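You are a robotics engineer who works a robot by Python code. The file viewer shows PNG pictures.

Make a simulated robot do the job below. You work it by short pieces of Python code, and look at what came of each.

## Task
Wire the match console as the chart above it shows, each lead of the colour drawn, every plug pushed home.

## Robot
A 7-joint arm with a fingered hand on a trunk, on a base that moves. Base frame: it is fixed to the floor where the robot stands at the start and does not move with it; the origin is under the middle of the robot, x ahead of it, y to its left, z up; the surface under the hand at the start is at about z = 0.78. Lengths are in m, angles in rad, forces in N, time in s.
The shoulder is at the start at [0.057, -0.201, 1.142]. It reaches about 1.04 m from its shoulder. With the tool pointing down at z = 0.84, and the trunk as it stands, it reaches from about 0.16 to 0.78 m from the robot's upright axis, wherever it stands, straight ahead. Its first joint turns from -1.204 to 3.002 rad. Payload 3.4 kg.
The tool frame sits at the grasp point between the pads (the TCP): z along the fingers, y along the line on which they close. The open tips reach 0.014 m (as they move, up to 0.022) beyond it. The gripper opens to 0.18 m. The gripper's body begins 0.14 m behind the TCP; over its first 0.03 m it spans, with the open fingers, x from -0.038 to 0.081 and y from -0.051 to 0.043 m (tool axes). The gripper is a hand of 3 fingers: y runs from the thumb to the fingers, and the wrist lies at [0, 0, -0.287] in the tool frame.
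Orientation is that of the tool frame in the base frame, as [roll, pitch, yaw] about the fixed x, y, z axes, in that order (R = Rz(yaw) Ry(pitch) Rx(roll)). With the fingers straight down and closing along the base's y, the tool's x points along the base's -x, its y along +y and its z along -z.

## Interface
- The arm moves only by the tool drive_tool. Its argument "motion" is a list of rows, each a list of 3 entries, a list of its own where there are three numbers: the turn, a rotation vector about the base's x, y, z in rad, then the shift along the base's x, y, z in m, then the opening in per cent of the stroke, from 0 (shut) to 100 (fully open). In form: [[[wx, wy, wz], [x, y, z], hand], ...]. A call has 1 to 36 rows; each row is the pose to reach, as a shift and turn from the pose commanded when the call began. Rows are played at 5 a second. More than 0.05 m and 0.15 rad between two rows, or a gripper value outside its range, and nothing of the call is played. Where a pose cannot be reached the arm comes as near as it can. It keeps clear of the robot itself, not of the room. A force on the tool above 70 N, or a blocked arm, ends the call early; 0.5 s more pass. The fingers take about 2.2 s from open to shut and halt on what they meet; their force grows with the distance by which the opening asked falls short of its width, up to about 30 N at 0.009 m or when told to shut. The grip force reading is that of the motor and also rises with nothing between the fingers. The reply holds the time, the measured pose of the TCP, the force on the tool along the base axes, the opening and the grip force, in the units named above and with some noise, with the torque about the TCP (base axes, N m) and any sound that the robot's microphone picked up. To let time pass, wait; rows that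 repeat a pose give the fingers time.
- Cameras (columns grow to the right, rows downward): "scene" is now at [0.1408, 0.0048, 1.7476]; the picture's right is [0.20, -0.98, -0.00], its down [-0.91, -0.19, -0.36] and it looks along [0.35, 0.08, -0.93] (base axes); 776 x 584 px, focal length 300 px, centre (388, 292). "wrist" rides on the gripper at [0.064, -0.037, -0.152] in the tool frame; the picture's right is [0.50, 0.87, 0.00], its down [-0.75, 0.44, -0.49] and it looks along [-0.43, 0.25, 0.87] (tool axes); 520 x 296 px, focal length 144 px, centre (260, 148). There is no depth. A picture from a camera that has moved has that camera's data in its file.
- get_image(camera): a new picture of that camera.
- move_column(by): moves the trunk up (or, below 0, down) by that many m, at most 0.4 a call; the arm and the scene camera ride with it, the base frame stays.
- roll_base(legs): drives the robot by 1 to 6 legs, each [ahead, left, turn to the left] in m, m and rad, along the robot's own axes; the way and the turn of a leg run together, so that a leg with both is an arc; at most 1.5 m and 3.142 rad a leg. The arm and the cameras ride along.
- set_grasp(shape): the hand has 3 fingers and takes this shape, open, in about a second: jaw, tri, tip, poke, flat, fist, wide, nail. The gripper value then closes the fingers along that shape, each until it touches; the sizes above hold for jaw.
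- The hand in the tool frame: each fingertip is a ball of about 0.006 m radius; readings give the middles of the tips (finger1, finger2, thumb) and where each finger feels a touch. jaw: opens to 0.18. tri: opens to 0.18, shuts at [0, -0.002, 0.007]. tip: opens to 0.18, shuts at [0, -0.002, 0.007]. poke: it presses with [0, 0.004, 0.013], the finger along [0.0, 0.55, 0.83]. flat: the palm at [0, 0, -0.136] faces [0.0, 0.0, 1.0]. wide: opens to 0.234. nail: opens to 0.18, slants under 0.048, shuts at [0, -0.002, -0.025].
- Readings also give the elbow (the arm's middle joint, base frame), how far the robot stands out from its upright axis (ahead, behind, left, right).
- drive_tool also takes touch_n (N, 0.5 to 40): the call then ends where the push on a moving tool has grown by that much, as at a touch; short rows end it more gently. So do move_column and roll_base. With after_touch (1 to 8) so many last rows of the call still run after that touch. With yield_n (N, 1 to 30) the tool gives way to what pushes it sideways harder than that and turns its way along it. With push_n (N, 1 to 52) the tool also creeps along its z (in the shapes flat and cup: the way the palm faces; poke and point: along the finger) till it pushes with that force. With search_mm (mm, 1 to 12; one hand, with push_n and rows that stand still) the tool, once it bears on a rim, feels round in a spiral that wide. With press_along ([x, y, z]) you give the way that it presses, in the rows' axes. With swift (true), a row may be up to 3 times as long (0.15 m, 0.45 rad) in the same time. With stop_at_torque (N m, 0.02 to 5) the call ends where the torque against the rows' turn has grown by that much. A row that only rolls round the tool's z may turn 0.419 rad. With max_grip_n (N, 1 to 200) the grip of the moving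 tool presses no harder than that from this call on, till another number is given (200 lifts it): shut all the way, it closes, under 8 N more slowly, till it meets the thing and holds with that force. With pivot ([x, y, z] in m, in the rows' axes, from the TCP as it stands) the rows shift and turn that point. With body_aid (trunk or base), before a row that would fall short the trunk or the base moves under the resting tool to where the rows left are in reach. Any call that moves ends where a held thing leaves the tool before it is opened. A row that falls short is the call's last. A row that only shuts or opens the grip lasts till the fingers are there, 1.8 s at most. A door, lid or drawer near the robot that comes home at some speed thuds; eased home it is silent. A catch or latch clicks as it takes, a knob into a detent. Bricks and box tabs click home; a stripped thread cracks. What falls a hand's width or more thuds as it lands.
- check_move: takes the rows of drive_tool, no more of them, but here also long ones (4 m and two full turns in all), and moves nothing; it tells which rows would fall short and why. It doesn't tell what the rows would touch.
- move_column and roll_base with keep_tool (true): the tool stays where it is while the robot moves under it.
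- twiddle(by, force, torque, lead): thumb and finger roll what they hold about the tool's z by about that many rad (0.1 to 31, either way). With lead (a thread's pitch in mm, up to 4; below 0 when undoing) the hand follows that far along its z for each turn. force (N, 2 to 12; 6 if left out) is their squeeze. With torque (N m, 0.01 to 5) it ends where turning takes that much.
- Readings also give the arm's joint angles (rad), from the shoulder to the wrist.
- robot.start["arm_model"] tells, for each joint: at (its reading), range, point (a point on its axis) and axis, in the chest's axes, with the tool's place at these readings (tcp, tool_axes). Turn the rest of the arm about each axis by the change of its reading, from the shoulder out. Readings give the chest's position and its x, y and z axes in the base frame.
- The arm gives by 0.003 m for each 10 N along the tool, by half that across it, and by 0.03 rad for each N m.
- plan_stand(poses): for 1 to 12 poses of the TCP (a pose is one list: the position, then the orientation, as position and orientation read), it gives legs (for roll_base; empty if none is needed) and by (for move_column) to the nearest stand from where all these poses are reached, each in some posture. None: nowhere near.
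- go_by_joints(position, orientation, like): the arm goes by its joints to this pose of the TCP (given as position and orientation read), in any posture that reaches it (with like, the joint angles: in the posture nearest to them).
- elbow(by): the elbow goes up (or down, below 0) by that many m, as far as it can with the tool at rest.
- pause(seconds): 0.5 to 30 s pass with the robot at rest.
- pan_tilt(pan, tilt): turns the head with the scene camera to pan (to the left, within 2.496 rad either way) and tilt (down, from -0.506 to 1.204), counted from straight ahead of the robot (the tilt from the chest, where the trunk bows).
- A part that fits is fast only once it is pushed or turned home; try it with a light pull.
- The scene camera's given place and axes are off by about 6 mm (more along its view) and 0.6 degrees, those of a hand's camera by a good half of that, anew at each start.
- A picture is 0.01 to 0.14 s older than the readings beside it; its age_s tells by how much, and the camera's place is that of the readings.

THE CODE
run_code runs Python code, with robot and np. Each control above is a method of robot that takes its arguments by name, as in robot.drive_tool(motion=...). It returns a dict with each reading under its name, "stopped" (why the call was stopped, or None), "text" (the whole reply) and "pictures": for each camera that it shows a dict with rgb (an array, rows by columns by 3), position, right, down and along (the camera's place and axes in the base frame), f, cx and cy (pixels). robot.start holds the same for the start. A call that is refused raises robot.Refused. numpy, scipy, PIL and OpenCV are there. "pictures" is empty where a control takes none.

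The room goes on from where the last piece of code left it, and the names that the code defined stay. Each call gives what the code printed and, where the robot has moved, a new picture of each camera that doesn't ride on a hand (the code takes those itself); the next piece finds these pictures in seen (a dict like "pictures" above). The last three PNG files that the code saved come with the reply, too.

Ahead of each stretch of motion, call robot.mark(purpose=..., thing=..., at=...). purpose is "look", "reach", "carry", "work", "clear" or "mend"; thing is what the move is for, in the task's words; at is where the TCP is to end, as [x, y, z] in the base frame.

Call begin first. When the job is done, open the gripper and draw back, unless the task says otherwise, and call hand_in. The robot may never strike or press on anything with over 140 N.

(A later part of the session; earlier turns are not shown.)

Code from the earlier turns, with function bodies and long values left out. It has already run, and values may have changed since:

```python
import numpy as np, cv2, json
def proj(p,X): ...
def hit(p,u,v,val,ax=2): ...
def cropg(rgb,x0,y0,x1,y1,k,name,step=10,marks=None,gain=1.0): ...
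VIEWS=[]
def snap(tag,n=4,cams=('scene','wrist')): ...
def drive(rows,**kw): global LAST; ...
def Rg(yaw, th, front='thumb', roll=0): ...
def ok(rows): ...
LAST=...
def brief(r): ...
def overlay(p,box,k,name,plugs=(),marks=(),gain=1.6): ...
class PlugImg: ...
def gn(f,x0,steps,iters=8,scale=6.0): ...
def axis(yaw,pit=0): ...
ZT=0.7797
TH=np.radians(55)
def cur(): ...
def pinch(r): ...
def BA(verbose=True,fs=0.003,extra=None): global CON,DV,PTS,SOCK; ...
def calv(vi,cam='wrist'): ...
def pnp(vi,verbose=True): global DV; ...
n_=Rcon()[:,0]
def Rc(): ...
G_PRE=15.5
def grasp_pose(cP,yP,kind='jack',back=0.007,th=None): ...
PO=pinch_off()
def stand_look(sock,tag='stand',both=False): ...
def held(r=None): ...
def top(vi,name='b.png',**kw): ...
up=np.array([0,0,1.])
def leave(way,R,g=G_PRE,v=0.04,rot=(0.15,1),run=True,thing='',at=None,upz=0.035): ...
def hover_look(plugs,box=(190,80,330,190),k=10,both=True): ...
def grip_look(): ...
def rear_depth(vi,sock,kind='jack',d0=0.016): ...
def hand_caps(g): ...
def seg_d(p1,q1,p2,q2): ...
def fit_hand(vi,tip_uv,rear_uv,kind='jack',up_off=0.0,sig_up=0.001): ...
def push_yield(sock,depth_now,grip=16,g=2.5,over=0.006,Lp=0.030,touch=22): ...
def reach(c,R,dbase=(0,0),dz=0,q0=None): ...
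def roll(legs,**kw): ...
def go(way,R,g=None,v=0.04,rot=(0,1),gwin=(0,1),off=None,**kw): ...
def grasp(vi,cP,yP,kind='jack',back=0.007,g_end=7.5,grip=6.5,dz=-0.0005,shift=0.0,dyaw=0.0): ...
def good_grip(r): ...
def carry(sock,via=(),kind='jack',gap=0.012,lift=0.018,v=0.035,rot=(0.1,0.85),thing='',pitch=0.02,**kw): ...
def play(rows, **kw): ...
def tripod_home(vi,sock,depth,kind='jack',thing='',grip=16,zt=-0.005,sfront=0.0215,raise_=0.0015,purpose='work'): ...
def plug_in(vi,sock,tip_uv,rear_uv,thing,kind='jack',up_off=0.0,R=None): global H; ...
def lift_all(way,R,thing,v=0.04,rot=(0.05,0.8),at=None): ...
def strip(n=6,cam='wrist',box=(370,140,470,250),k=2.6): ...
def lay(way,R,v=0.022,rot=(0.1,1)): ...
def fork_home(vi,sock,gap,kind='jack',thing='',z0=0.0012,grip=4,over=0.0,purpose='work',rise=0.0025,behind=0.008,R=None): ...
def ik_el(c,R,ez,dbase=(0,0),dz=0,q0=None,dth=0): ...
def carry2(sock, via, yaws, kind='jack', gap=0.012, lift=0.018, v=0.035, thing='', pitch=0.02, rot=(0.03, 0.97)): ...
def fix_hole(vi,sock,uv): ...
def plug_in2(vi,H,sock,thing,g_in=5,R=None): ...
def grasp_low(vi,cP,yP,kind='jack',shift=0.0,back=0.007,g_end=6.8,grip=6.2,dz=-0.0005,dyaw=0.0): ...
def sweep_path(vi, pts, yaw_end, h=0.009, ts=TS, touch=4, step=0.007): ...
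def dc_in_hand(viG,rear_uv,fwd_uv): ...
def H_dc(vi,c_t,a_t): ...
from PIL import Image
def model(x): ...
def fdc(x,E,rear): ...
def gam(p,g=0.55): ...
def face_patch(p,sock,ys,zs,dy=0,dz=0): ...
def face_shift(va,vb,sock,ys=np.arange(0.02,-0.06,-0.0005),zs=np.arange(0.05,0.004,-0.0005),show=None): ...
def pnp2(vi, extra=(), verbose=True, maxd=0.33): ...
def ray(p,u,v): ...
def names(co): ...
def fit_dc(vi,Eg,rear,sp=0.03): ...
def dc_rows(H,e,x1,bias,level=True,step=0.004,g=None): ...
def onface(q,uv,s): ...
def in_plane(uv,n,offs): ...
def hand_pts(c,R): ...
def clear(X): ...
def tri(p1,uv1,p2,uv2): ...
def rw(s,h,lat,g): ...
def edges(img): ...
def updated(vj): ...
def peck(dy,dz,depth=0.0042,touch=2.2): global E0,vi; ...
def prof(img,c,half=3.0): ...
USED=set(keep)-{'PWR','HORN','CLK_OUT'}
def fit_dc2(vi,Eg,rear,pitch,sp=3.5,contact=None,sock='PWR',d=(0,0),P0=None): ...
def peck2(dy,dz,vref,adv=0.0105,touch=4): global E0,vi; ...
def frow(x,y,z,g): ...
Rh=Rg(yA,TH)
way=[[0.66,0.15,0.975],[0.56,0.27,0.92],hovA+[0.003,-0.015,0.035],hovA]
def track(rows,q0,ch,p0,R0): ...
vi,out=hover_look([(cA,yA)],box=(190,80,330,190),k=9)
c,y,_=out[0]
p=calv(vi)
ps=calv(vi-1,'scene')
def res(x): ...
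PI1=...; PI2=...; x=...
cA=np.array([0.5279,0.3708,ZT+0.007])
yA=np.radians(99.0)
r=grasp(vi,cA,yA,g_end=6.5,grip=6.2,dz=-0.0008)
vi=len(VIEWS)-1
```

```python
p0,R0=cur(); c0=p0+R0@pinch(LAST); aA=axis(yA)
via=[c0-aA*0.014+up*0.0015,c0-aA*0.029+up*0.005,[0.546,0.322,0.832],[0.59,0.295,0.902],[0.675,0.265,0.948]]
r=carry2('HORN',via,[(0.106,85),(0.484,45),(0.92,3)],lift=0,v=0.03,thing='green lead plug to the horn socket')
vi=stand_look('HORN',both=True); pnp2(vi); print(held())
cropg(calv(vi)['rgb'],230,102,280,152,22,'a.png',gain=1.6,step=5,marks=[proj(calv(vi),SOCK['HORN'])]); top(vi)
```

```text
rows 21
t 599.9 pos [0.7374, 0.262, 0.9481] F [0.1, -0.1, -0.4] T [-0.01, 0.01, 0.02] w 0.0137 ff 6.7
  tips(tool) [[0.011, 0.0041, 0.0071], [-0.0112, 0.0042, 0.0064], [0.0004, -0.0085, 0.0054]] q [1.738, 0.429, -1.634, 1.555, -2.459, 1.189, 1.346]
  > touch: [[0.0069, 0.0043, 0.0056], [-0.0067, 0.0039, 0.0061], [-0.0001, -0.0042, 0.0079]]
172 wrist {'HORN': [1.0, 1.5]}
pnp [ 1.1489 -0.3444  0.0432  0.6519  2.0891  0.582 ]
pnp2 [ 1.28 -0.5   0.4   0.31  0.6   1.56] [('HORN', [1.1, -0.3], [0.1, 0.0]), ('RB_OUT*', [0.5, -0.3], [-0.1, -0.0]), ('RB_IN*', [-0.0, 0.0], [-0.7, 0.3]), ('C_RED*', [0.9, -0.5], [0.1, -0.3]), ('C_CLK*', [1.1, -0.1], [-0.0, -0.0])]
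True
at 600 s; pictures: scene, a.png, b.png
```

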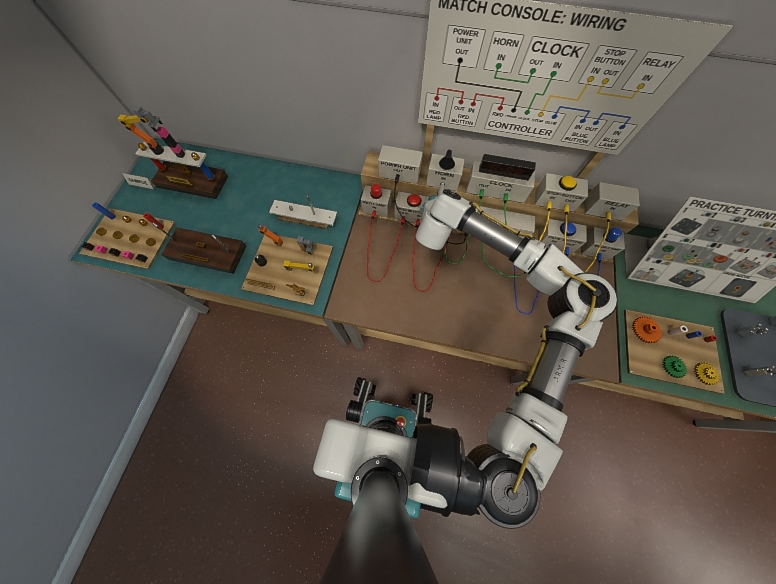

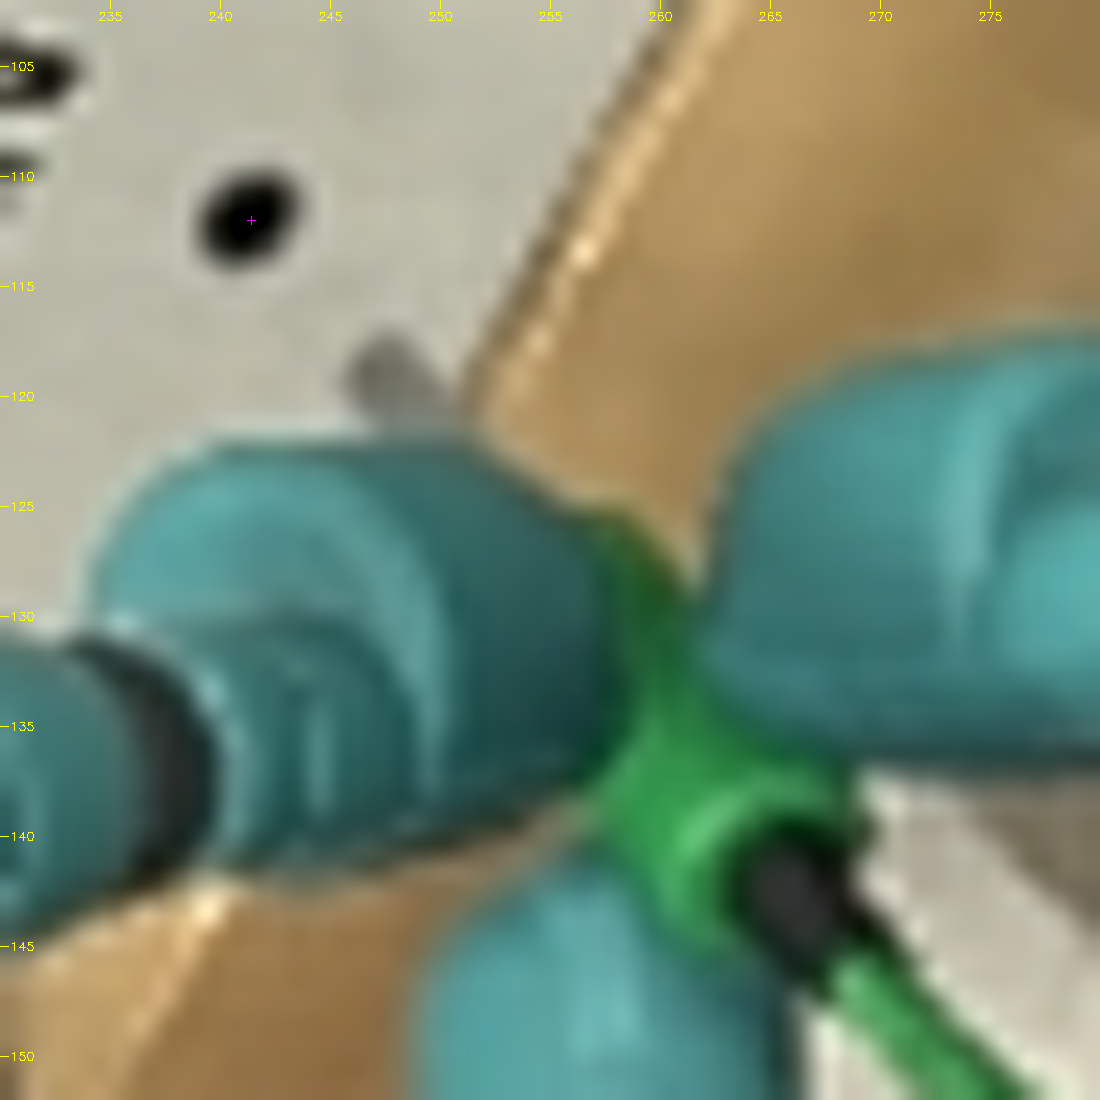

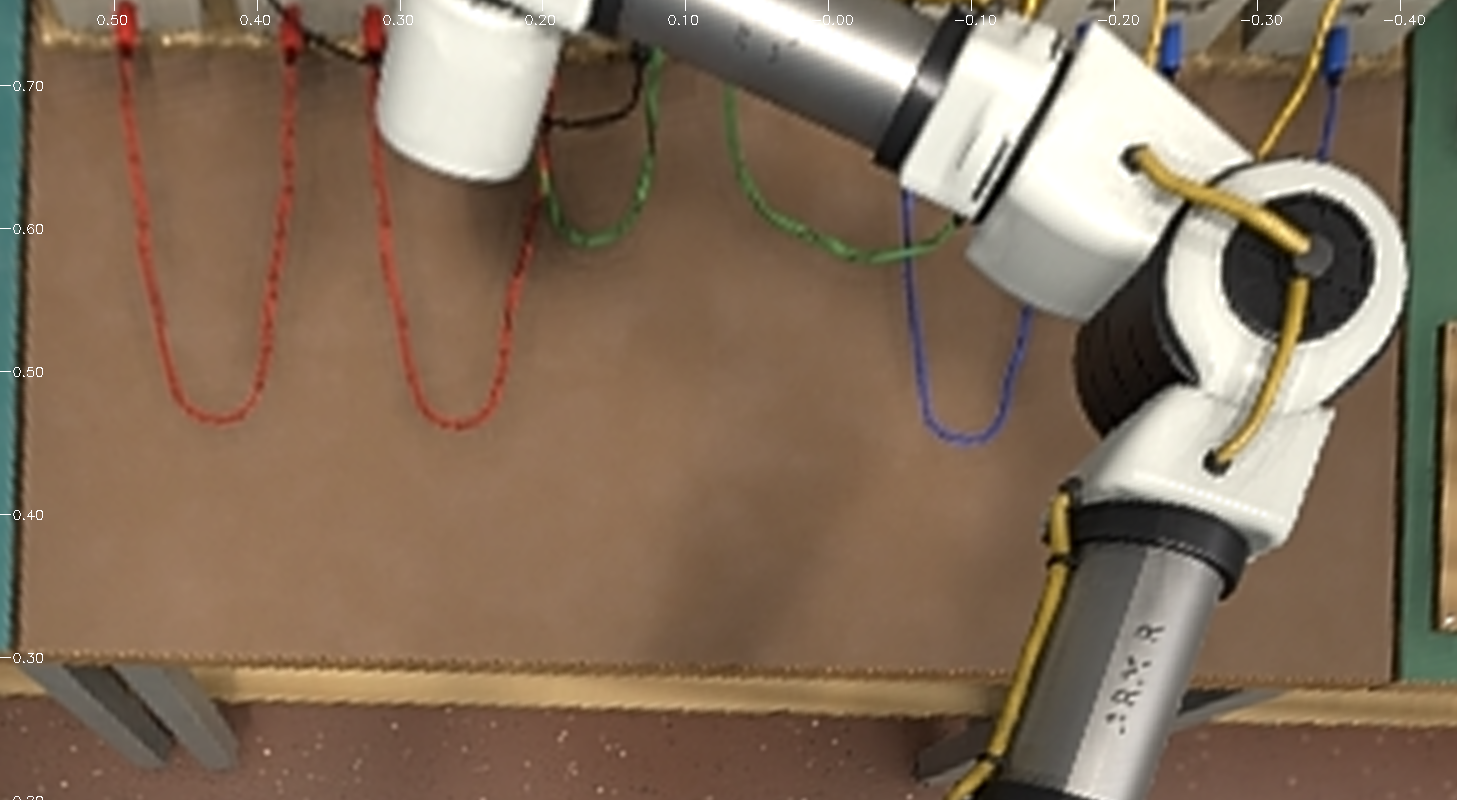

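```python
H=fit_hand(vi,(247.7,119.3),(264.9,141.4))
vi=plug_in2(vi,H,'HORN','green lead plug into the horn socket',g_in=4.5)
```

```text
yaw-con 1.3 pitch -4.3 pinch from front 0.0211 res [ 0.1  0.1  0.2 -0.5  0.  -0.  -0.  -0.   0.1]
tip - socket [-12.9   1.9  -4.6]
t 602.1 pos [0.7597, 0.2616, 0.9492] F [-5.8, 0.1, 0.8] T [0.01, 0.03, 0.0] w 0.0148 ff 7.9
  tips(tool) [[0.0115, 0.0041, 0.0057], [-0.0112, 0.0042, 0.0064], [0.0001, -0.0067, 0.0055]] q [1.731, 0.394, -1.66, 1.499, -2.548, 1.159, 1.4]
  > touch: [[0.0074, 0.0042, 0.0055], [-0.0061, 0.0035, 0.0058], [-0.0001, -0.0029, 0.0071]]
no holes seen
tip now [13.7  1.5  0.1]
t 605.1 pos [0.7463, 0.2598, 0.9502] F [-2.8, 0.0, 0.6] T [0.0, 0.02, 0.01] w 0.008 ff 3.9
  tips(tool) [[0.0076, 0.0035, 0.0059], [-0.0068, 0.0041, 0.0059], [-0.0003, -0.0059, 0.0048]] q [1.735, 0.415, -1.656, 1.564, -2.555, 1.199, 1.422]
  > touch: [[0.0025, 0.0048, 0.0072], [-0.0047, 0.0041, 0.0097], [-0.0005, -0.0013, 0.0096]]
[[-54.1, -8.7, 2.5], [-54.1, 5.7, 2.0], [-50.2, -0.9, 11.2]]
t 607.0 pos [0.7666, 0.2615, 0.955] F [-17.1, 1.5, 2.6] T [0.0, 0.24, -0.01] w 0.0076 ff 3.9
  tips(tool) [[0.0084, 0.0062, 0.0066], [-0.008, 0.0067, 0.0061], [-0.0003, -0.0048, 0.0059]] q [1.724, 0.394, -1.642, 1.473, -2.538, 1.141, 1.368]
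  > touch: [[0.0073, 0.0068, 0.0136], [-0.0059, 0.0083, 0.0134], [0.0007, 0.0012, 0.0093]]
  > heard: snap
[[-34.6, -7.3, 4.6], [-35.0, 9.1, 4.5], [-29.5, 1.3, 14.5]] SNAP
no holes seen
fork by picture [-34.5  -0.3   3.8]
at 607 s; pictures: scene, a.png, b.png
```

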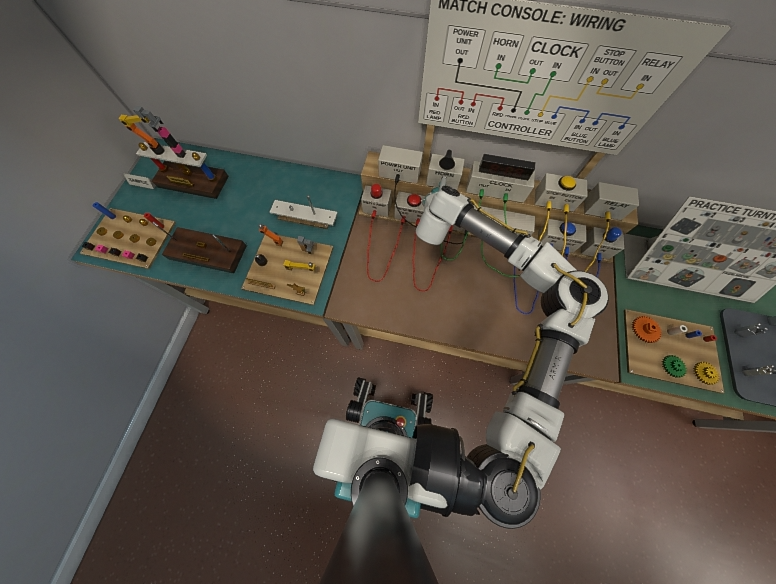

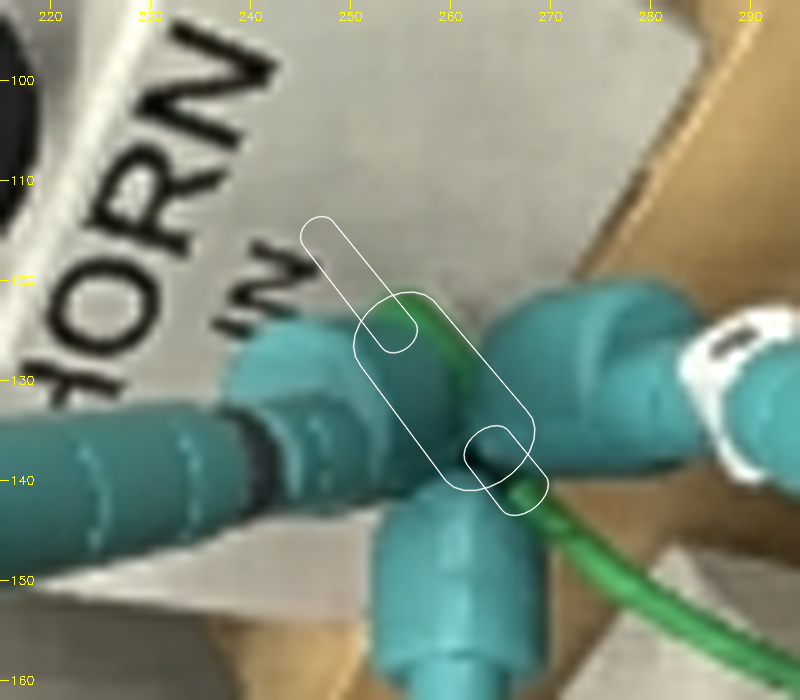

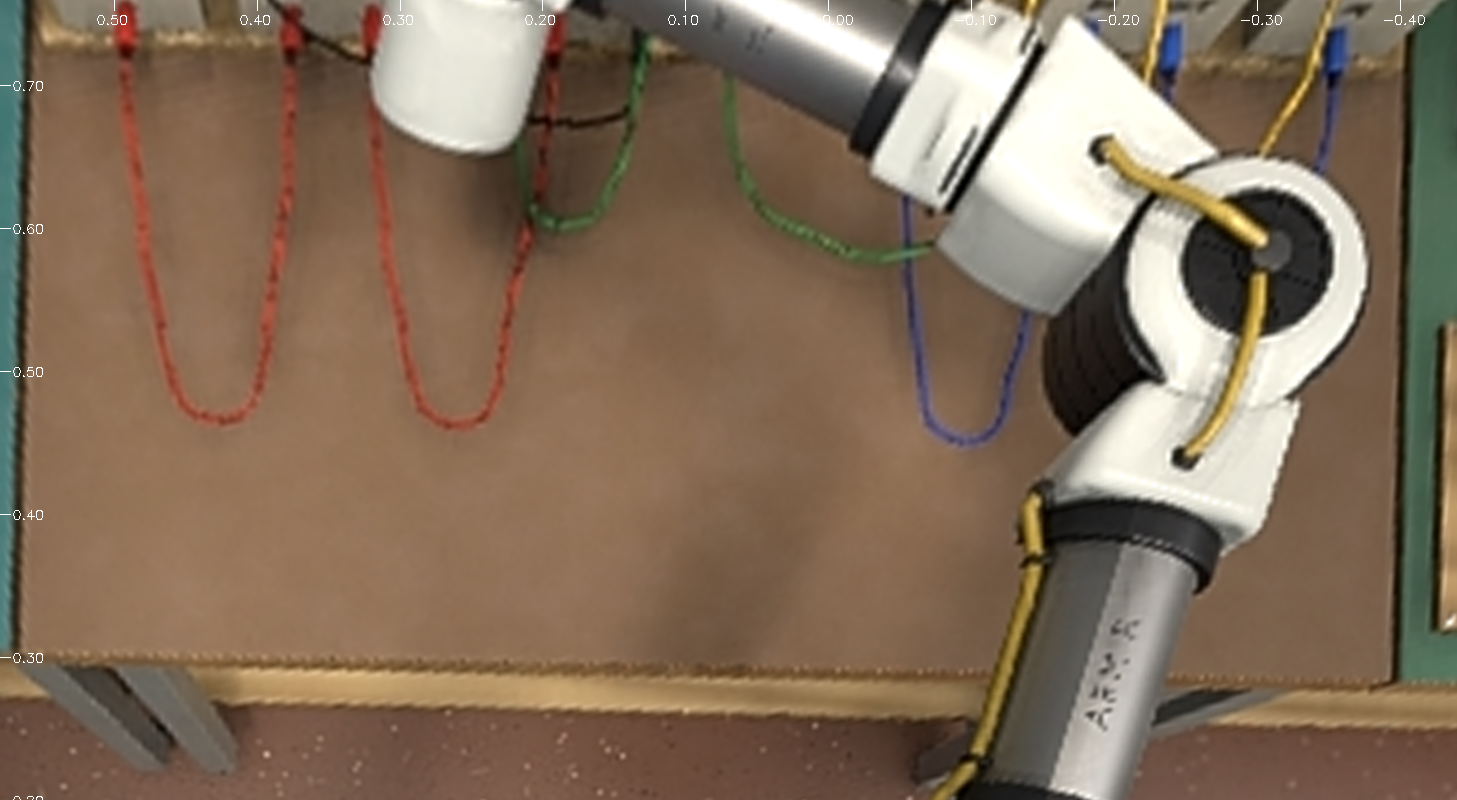

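```python
Re=Rg(CON[0],TH-0.15); endp=np.array([0.55,0.20,0.99])
rows=leave([[0.66,0.24,1.0],endp],Re,run=False,upz=0.04)
n=len(rows)
rows=[[w,d,G_PRE+(70-G_PRE)*np.clip((i-3)/(n-4),0,1)] for i,(w,d,g) in enumerate(rows)]
print(n,ok(rows))
robot.mark(purpose='clear',thing='plugged green lead at the horn',at=list(map(float,endp-Re@PO)))
r=drive(rows,max_grip_n=6); brief(r)
v=snap('final',8,cams=('wrist','scene')); vi=len(VIEWS)-1; pnp2(vi,maxd=0.5)
pw=calv(vi); Image.fromarray(pw['rgb']).resize((1560,888),Image.LANCZOS).save('a.png')
ps=calv(vi,'scene'); cropg(ps['rgb'],350,135,650,335,5,'b.png',gain=1.3,step=50)
```

```text
10 True
t 610.1 pos [0.5496, 0.1968, 0.9991] F [0.8, 0.1, 0.3] T [-0.04, -0.02, -0.02] w 0.1273 ff 0.0
  tips(tool) [[0.0599, 0.0347, 0.0079], [-0.0602, 0.0346, 0.0064], [-0.0002, -0.0691, 0.0079]] q [1.901, 0.721, -1.564, 2.108, -2.157, 1.475, 1.415]
pnp2 [ 0.08 -0.44  0.5   0.26 -0.27  0.32] [('C_STOP*', [-0.1, -0.0], [-0.1, 0.0]), ('RB_OUT*', [0.0, -0.1], [0.0, 0.1]), ('RB_IN*', [0.2, -0.3], [0.2, -0.1]), ('CLK_OUT*', [0.2, -0.2], [0.1, -0.1]), ('C_RED*', [-0.3, -0.3], [-0.3, -0.2]), ('C_CLK*', [-0.0, 0.0], [-0.0, 0.1])]
at 610 s; pictures: scene, a.png, b.png
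```

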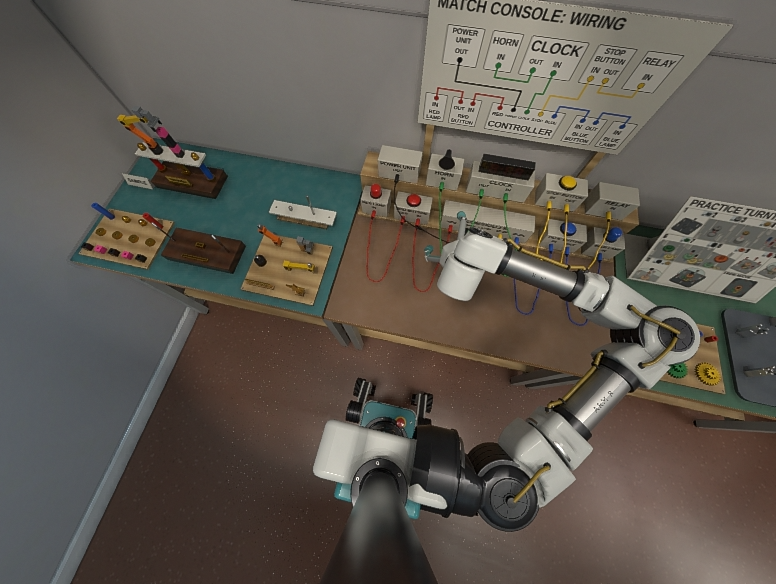

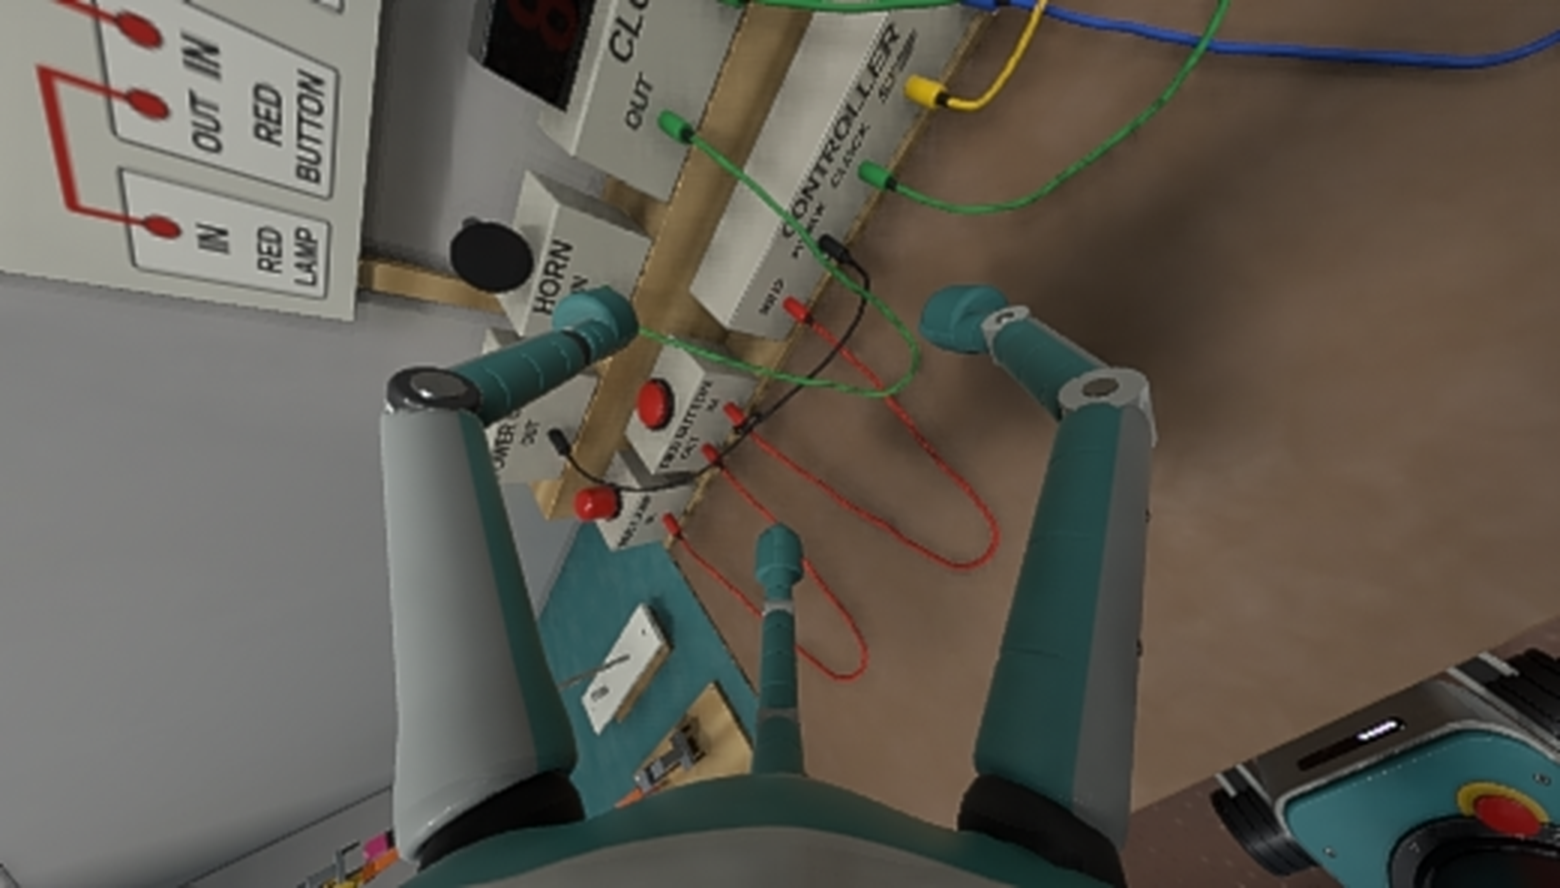

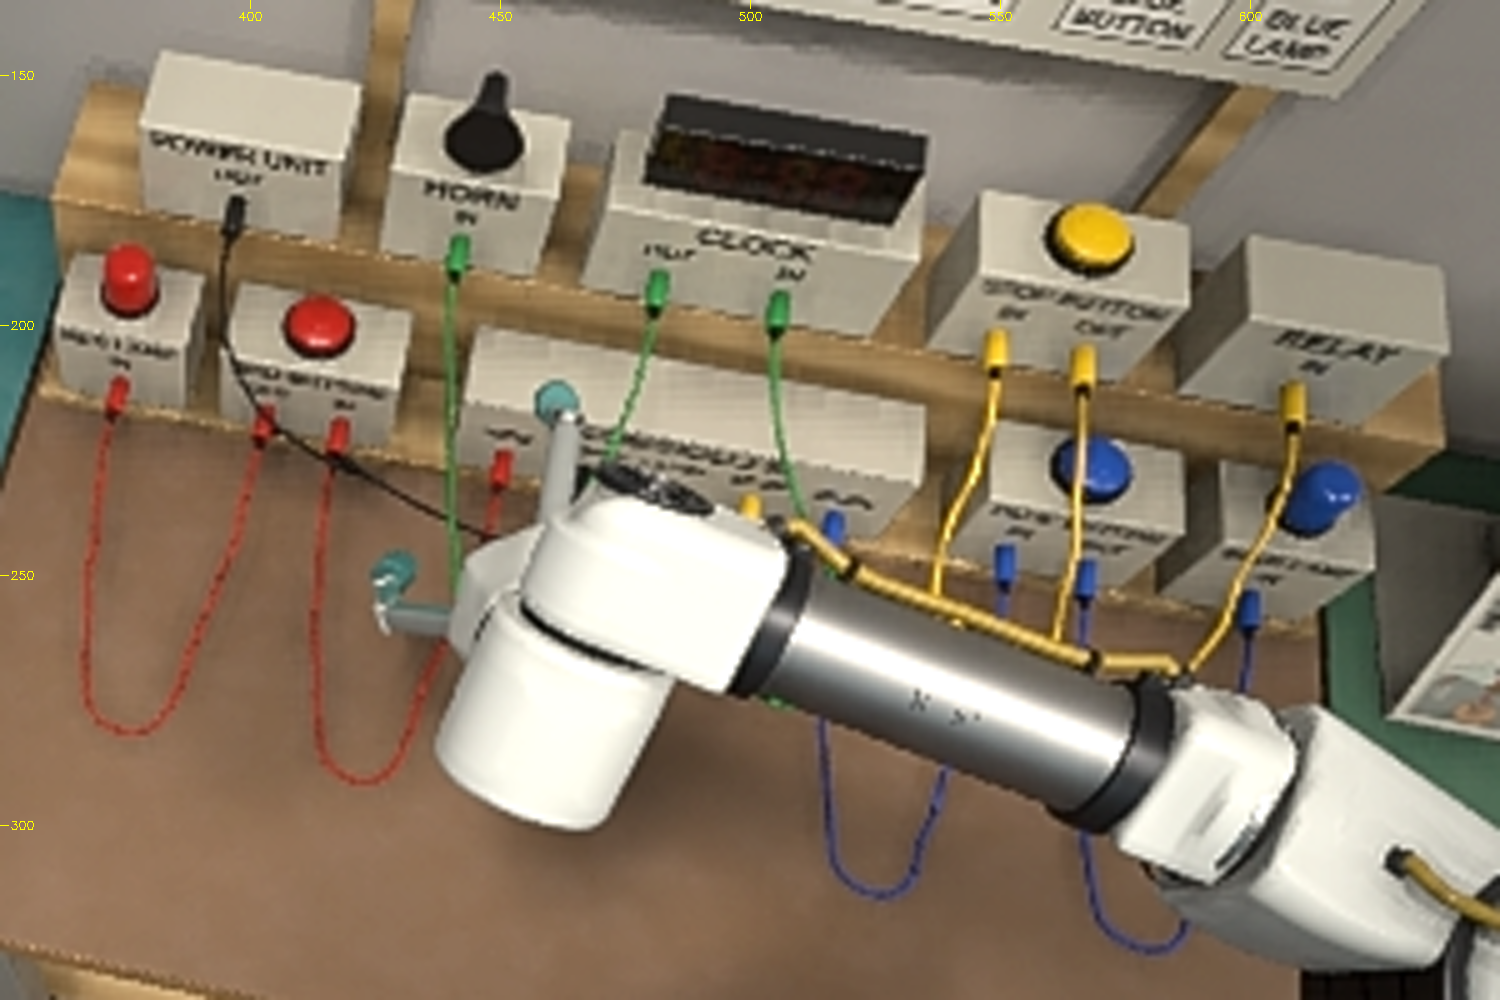

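```python
def depth_fit(p,s):
    kind='dc' if 'PWR' in s else 'jack'; c=SOCK[s]-n_*0.014; l=Rc()[:,1]; x=np.zeros(2)
    for k in range(3):
        pi=PlugImg(p,c+n_*x[0]+l*x[1],n_,kind,pad=2.5); x,e=gn(lambda x:pi.res(c+n_*x[0]+l*x[1],n_),x,[4e-4,4e-4])
    return np.round(x*1000,1).tolist(),round(float(e),1)
pw=calv(vi); ps=calv(vi,'scene'); ps2=calv(163,'scene')
for s in sorted(USED,key=lambda s:(round(SOCK[s][2],1),-SOCK[s][1])):
    o=[]
    for p in (pw,ps,ps2):
        uv=proj(p,SOCK[s]-n_*0.014); hh,ww=p['rgb'].shape[:2]
        try: o.append(depth_fit(p,s) if 12<uv[0]<ww-12 and 12<uv[1]<hh-12 else None)
        except Exception as ex: o.append('err')
    print(s,o)
print(len(USED))
def tile(p,s,half=14,k=16):
    u,v_=proj(p,SOCK[s]-n_*0.012); box=(int(u-half),int(v_-half),int(u+half),int(v_+half))
    overlay(p,box,k,'t.png',[(SOCK[s]-n_*0.014,n_,'dc' if 'PWR' in s else 'jack')]); a=Image.open('t.png').convert('RGB').copy()
    b=Image.fromarray(gam(p,0.7)).crop(box).resize(a.size,Image.BICUBIC); return a,b
T=[tile(pw,'C_PWR'),tile(pw,'PWR'),tile(pw,'CLK_OUT')]
W=T[0][0].size[0]; im=Image.new('RGB',(W*3,W*2))
for i,(a,b) in enumerate(T): im.paste(a,(i*W,0)); im.paste(b,(i*W,W))
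im.save('a.png')
import os; os.remove('t.png')
```

```text
RL [([0.0, 0.0], 11.4), ([-0.7, 0.3], 16.5), ([-1.0, -1.1], 17.9)]
RB_OUT [([0.6, 0.1], 14.8), ([-0.6, -0.7], 20.3), ([-1.0, -0.5], 19.7)]
RB_IN [([0.2, 0.3], 13.0), ([-2.0, -0.7], 18.8), ([-2.2, -0.0], 16.3)]
C_RED [([-1.1, -0.2], 13.5), ([-1.7, -0.4], 15.1), ([-1.1, -0.2], 15.8)]
C_PWR [([1.0, 1.2], 9.5), ([-1.2, -0.6], 20.8), ([-0.0, 0.7], 13.5)]
C_CLK [([0.0, -0.1], 12.7), ([0.8, -0.4], 32.3), ([-0.5, -0.4], 19.4)]
C_STOP [([0.0, 0.0], 14.8), ([3.2, -1.2], 22.6), ([-2.1, -0.8], 17.6)]
C_BLUE [None, ([0.6, -0.2], 23.3), ([-0.8, -1.1], 15.3)]
BB_IN [None, ([-1.4, 0.3], 16.6), ([-0.4, -0.4], 16.6)]
BB_OUT [None, ([-1.4, 2.4], 20.2), ([-0.0, 0.0], 21.9)]
BL [None, ([-1.4, -0.5], 19.8), ([-1.1, 0.2], 19.4)]
PWR [([-1.1, -2.3], 9.9), ([-0.2, -1.2], 12.1), ([-0.4, -1.4], 13.0)]
HORN [([1.0, 2.1], 12.0), ([-0.5, -0.7], 16.0), ([-1.2, 2.4], 16.8)]
CLK_OUT [([0.4, 0.3], 11.3), ([-0.5, -0.1], 14.6), ([-3.5, 2.2], 15.5)]
CLK_IN [None, ([0.5, -0.7], 17.6), ([0.7, -0.7], 18.2)]
ST_IN [None, ([-0.4, -0.7], 14.6), ([0.6, -1.1], 17.0)]
ST_OUT [None, ([-1.4, -0.8], 14.5), ([-1.9, -0.8], 13.5)]
RELAY [None, ([-0.2, -0.0], 12.0), ([-0.1, -0.4], 12.0)]
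18
at 610 s; pictures: a.png
```

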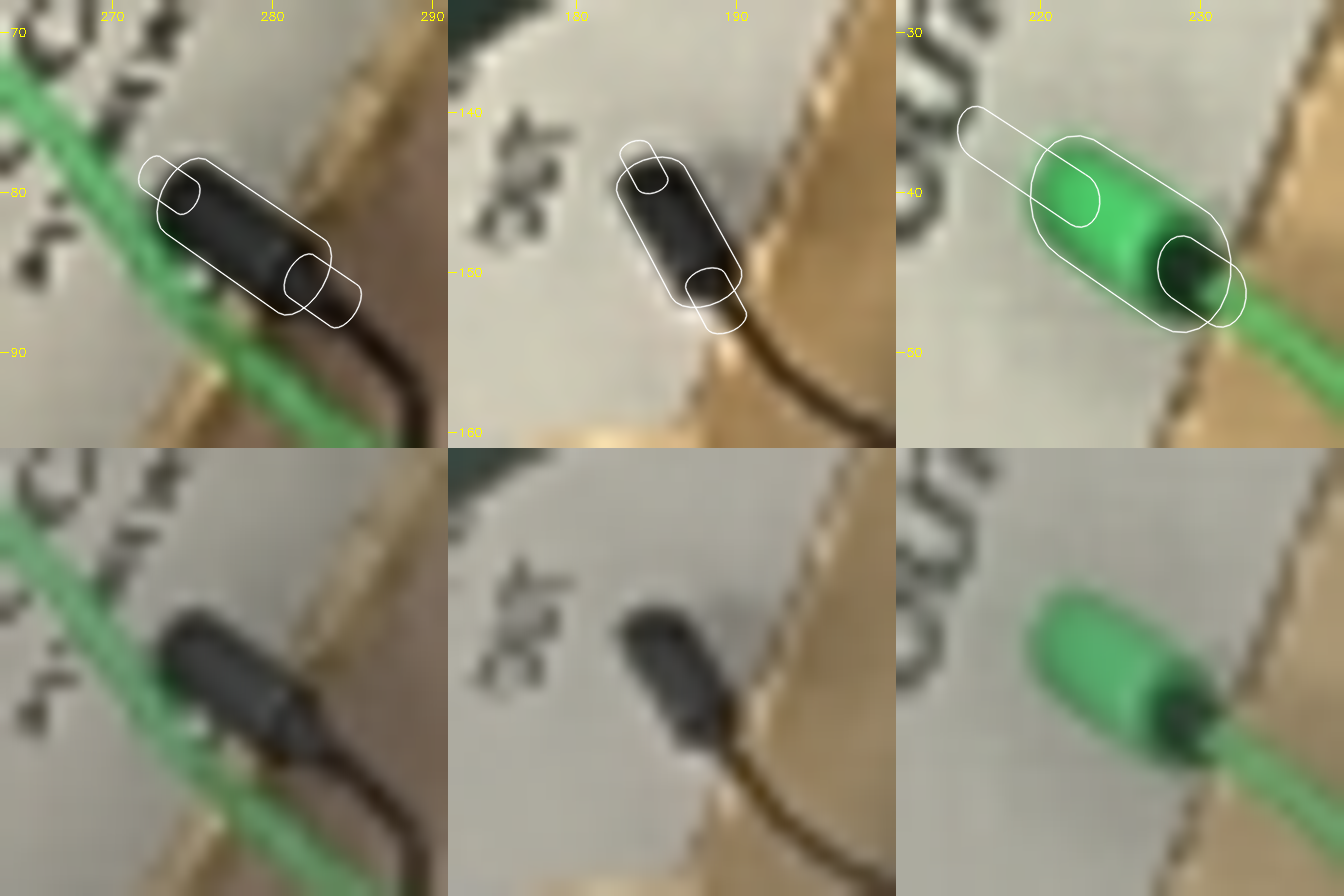

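Request:
hand_in()

```text
Handed in.
```

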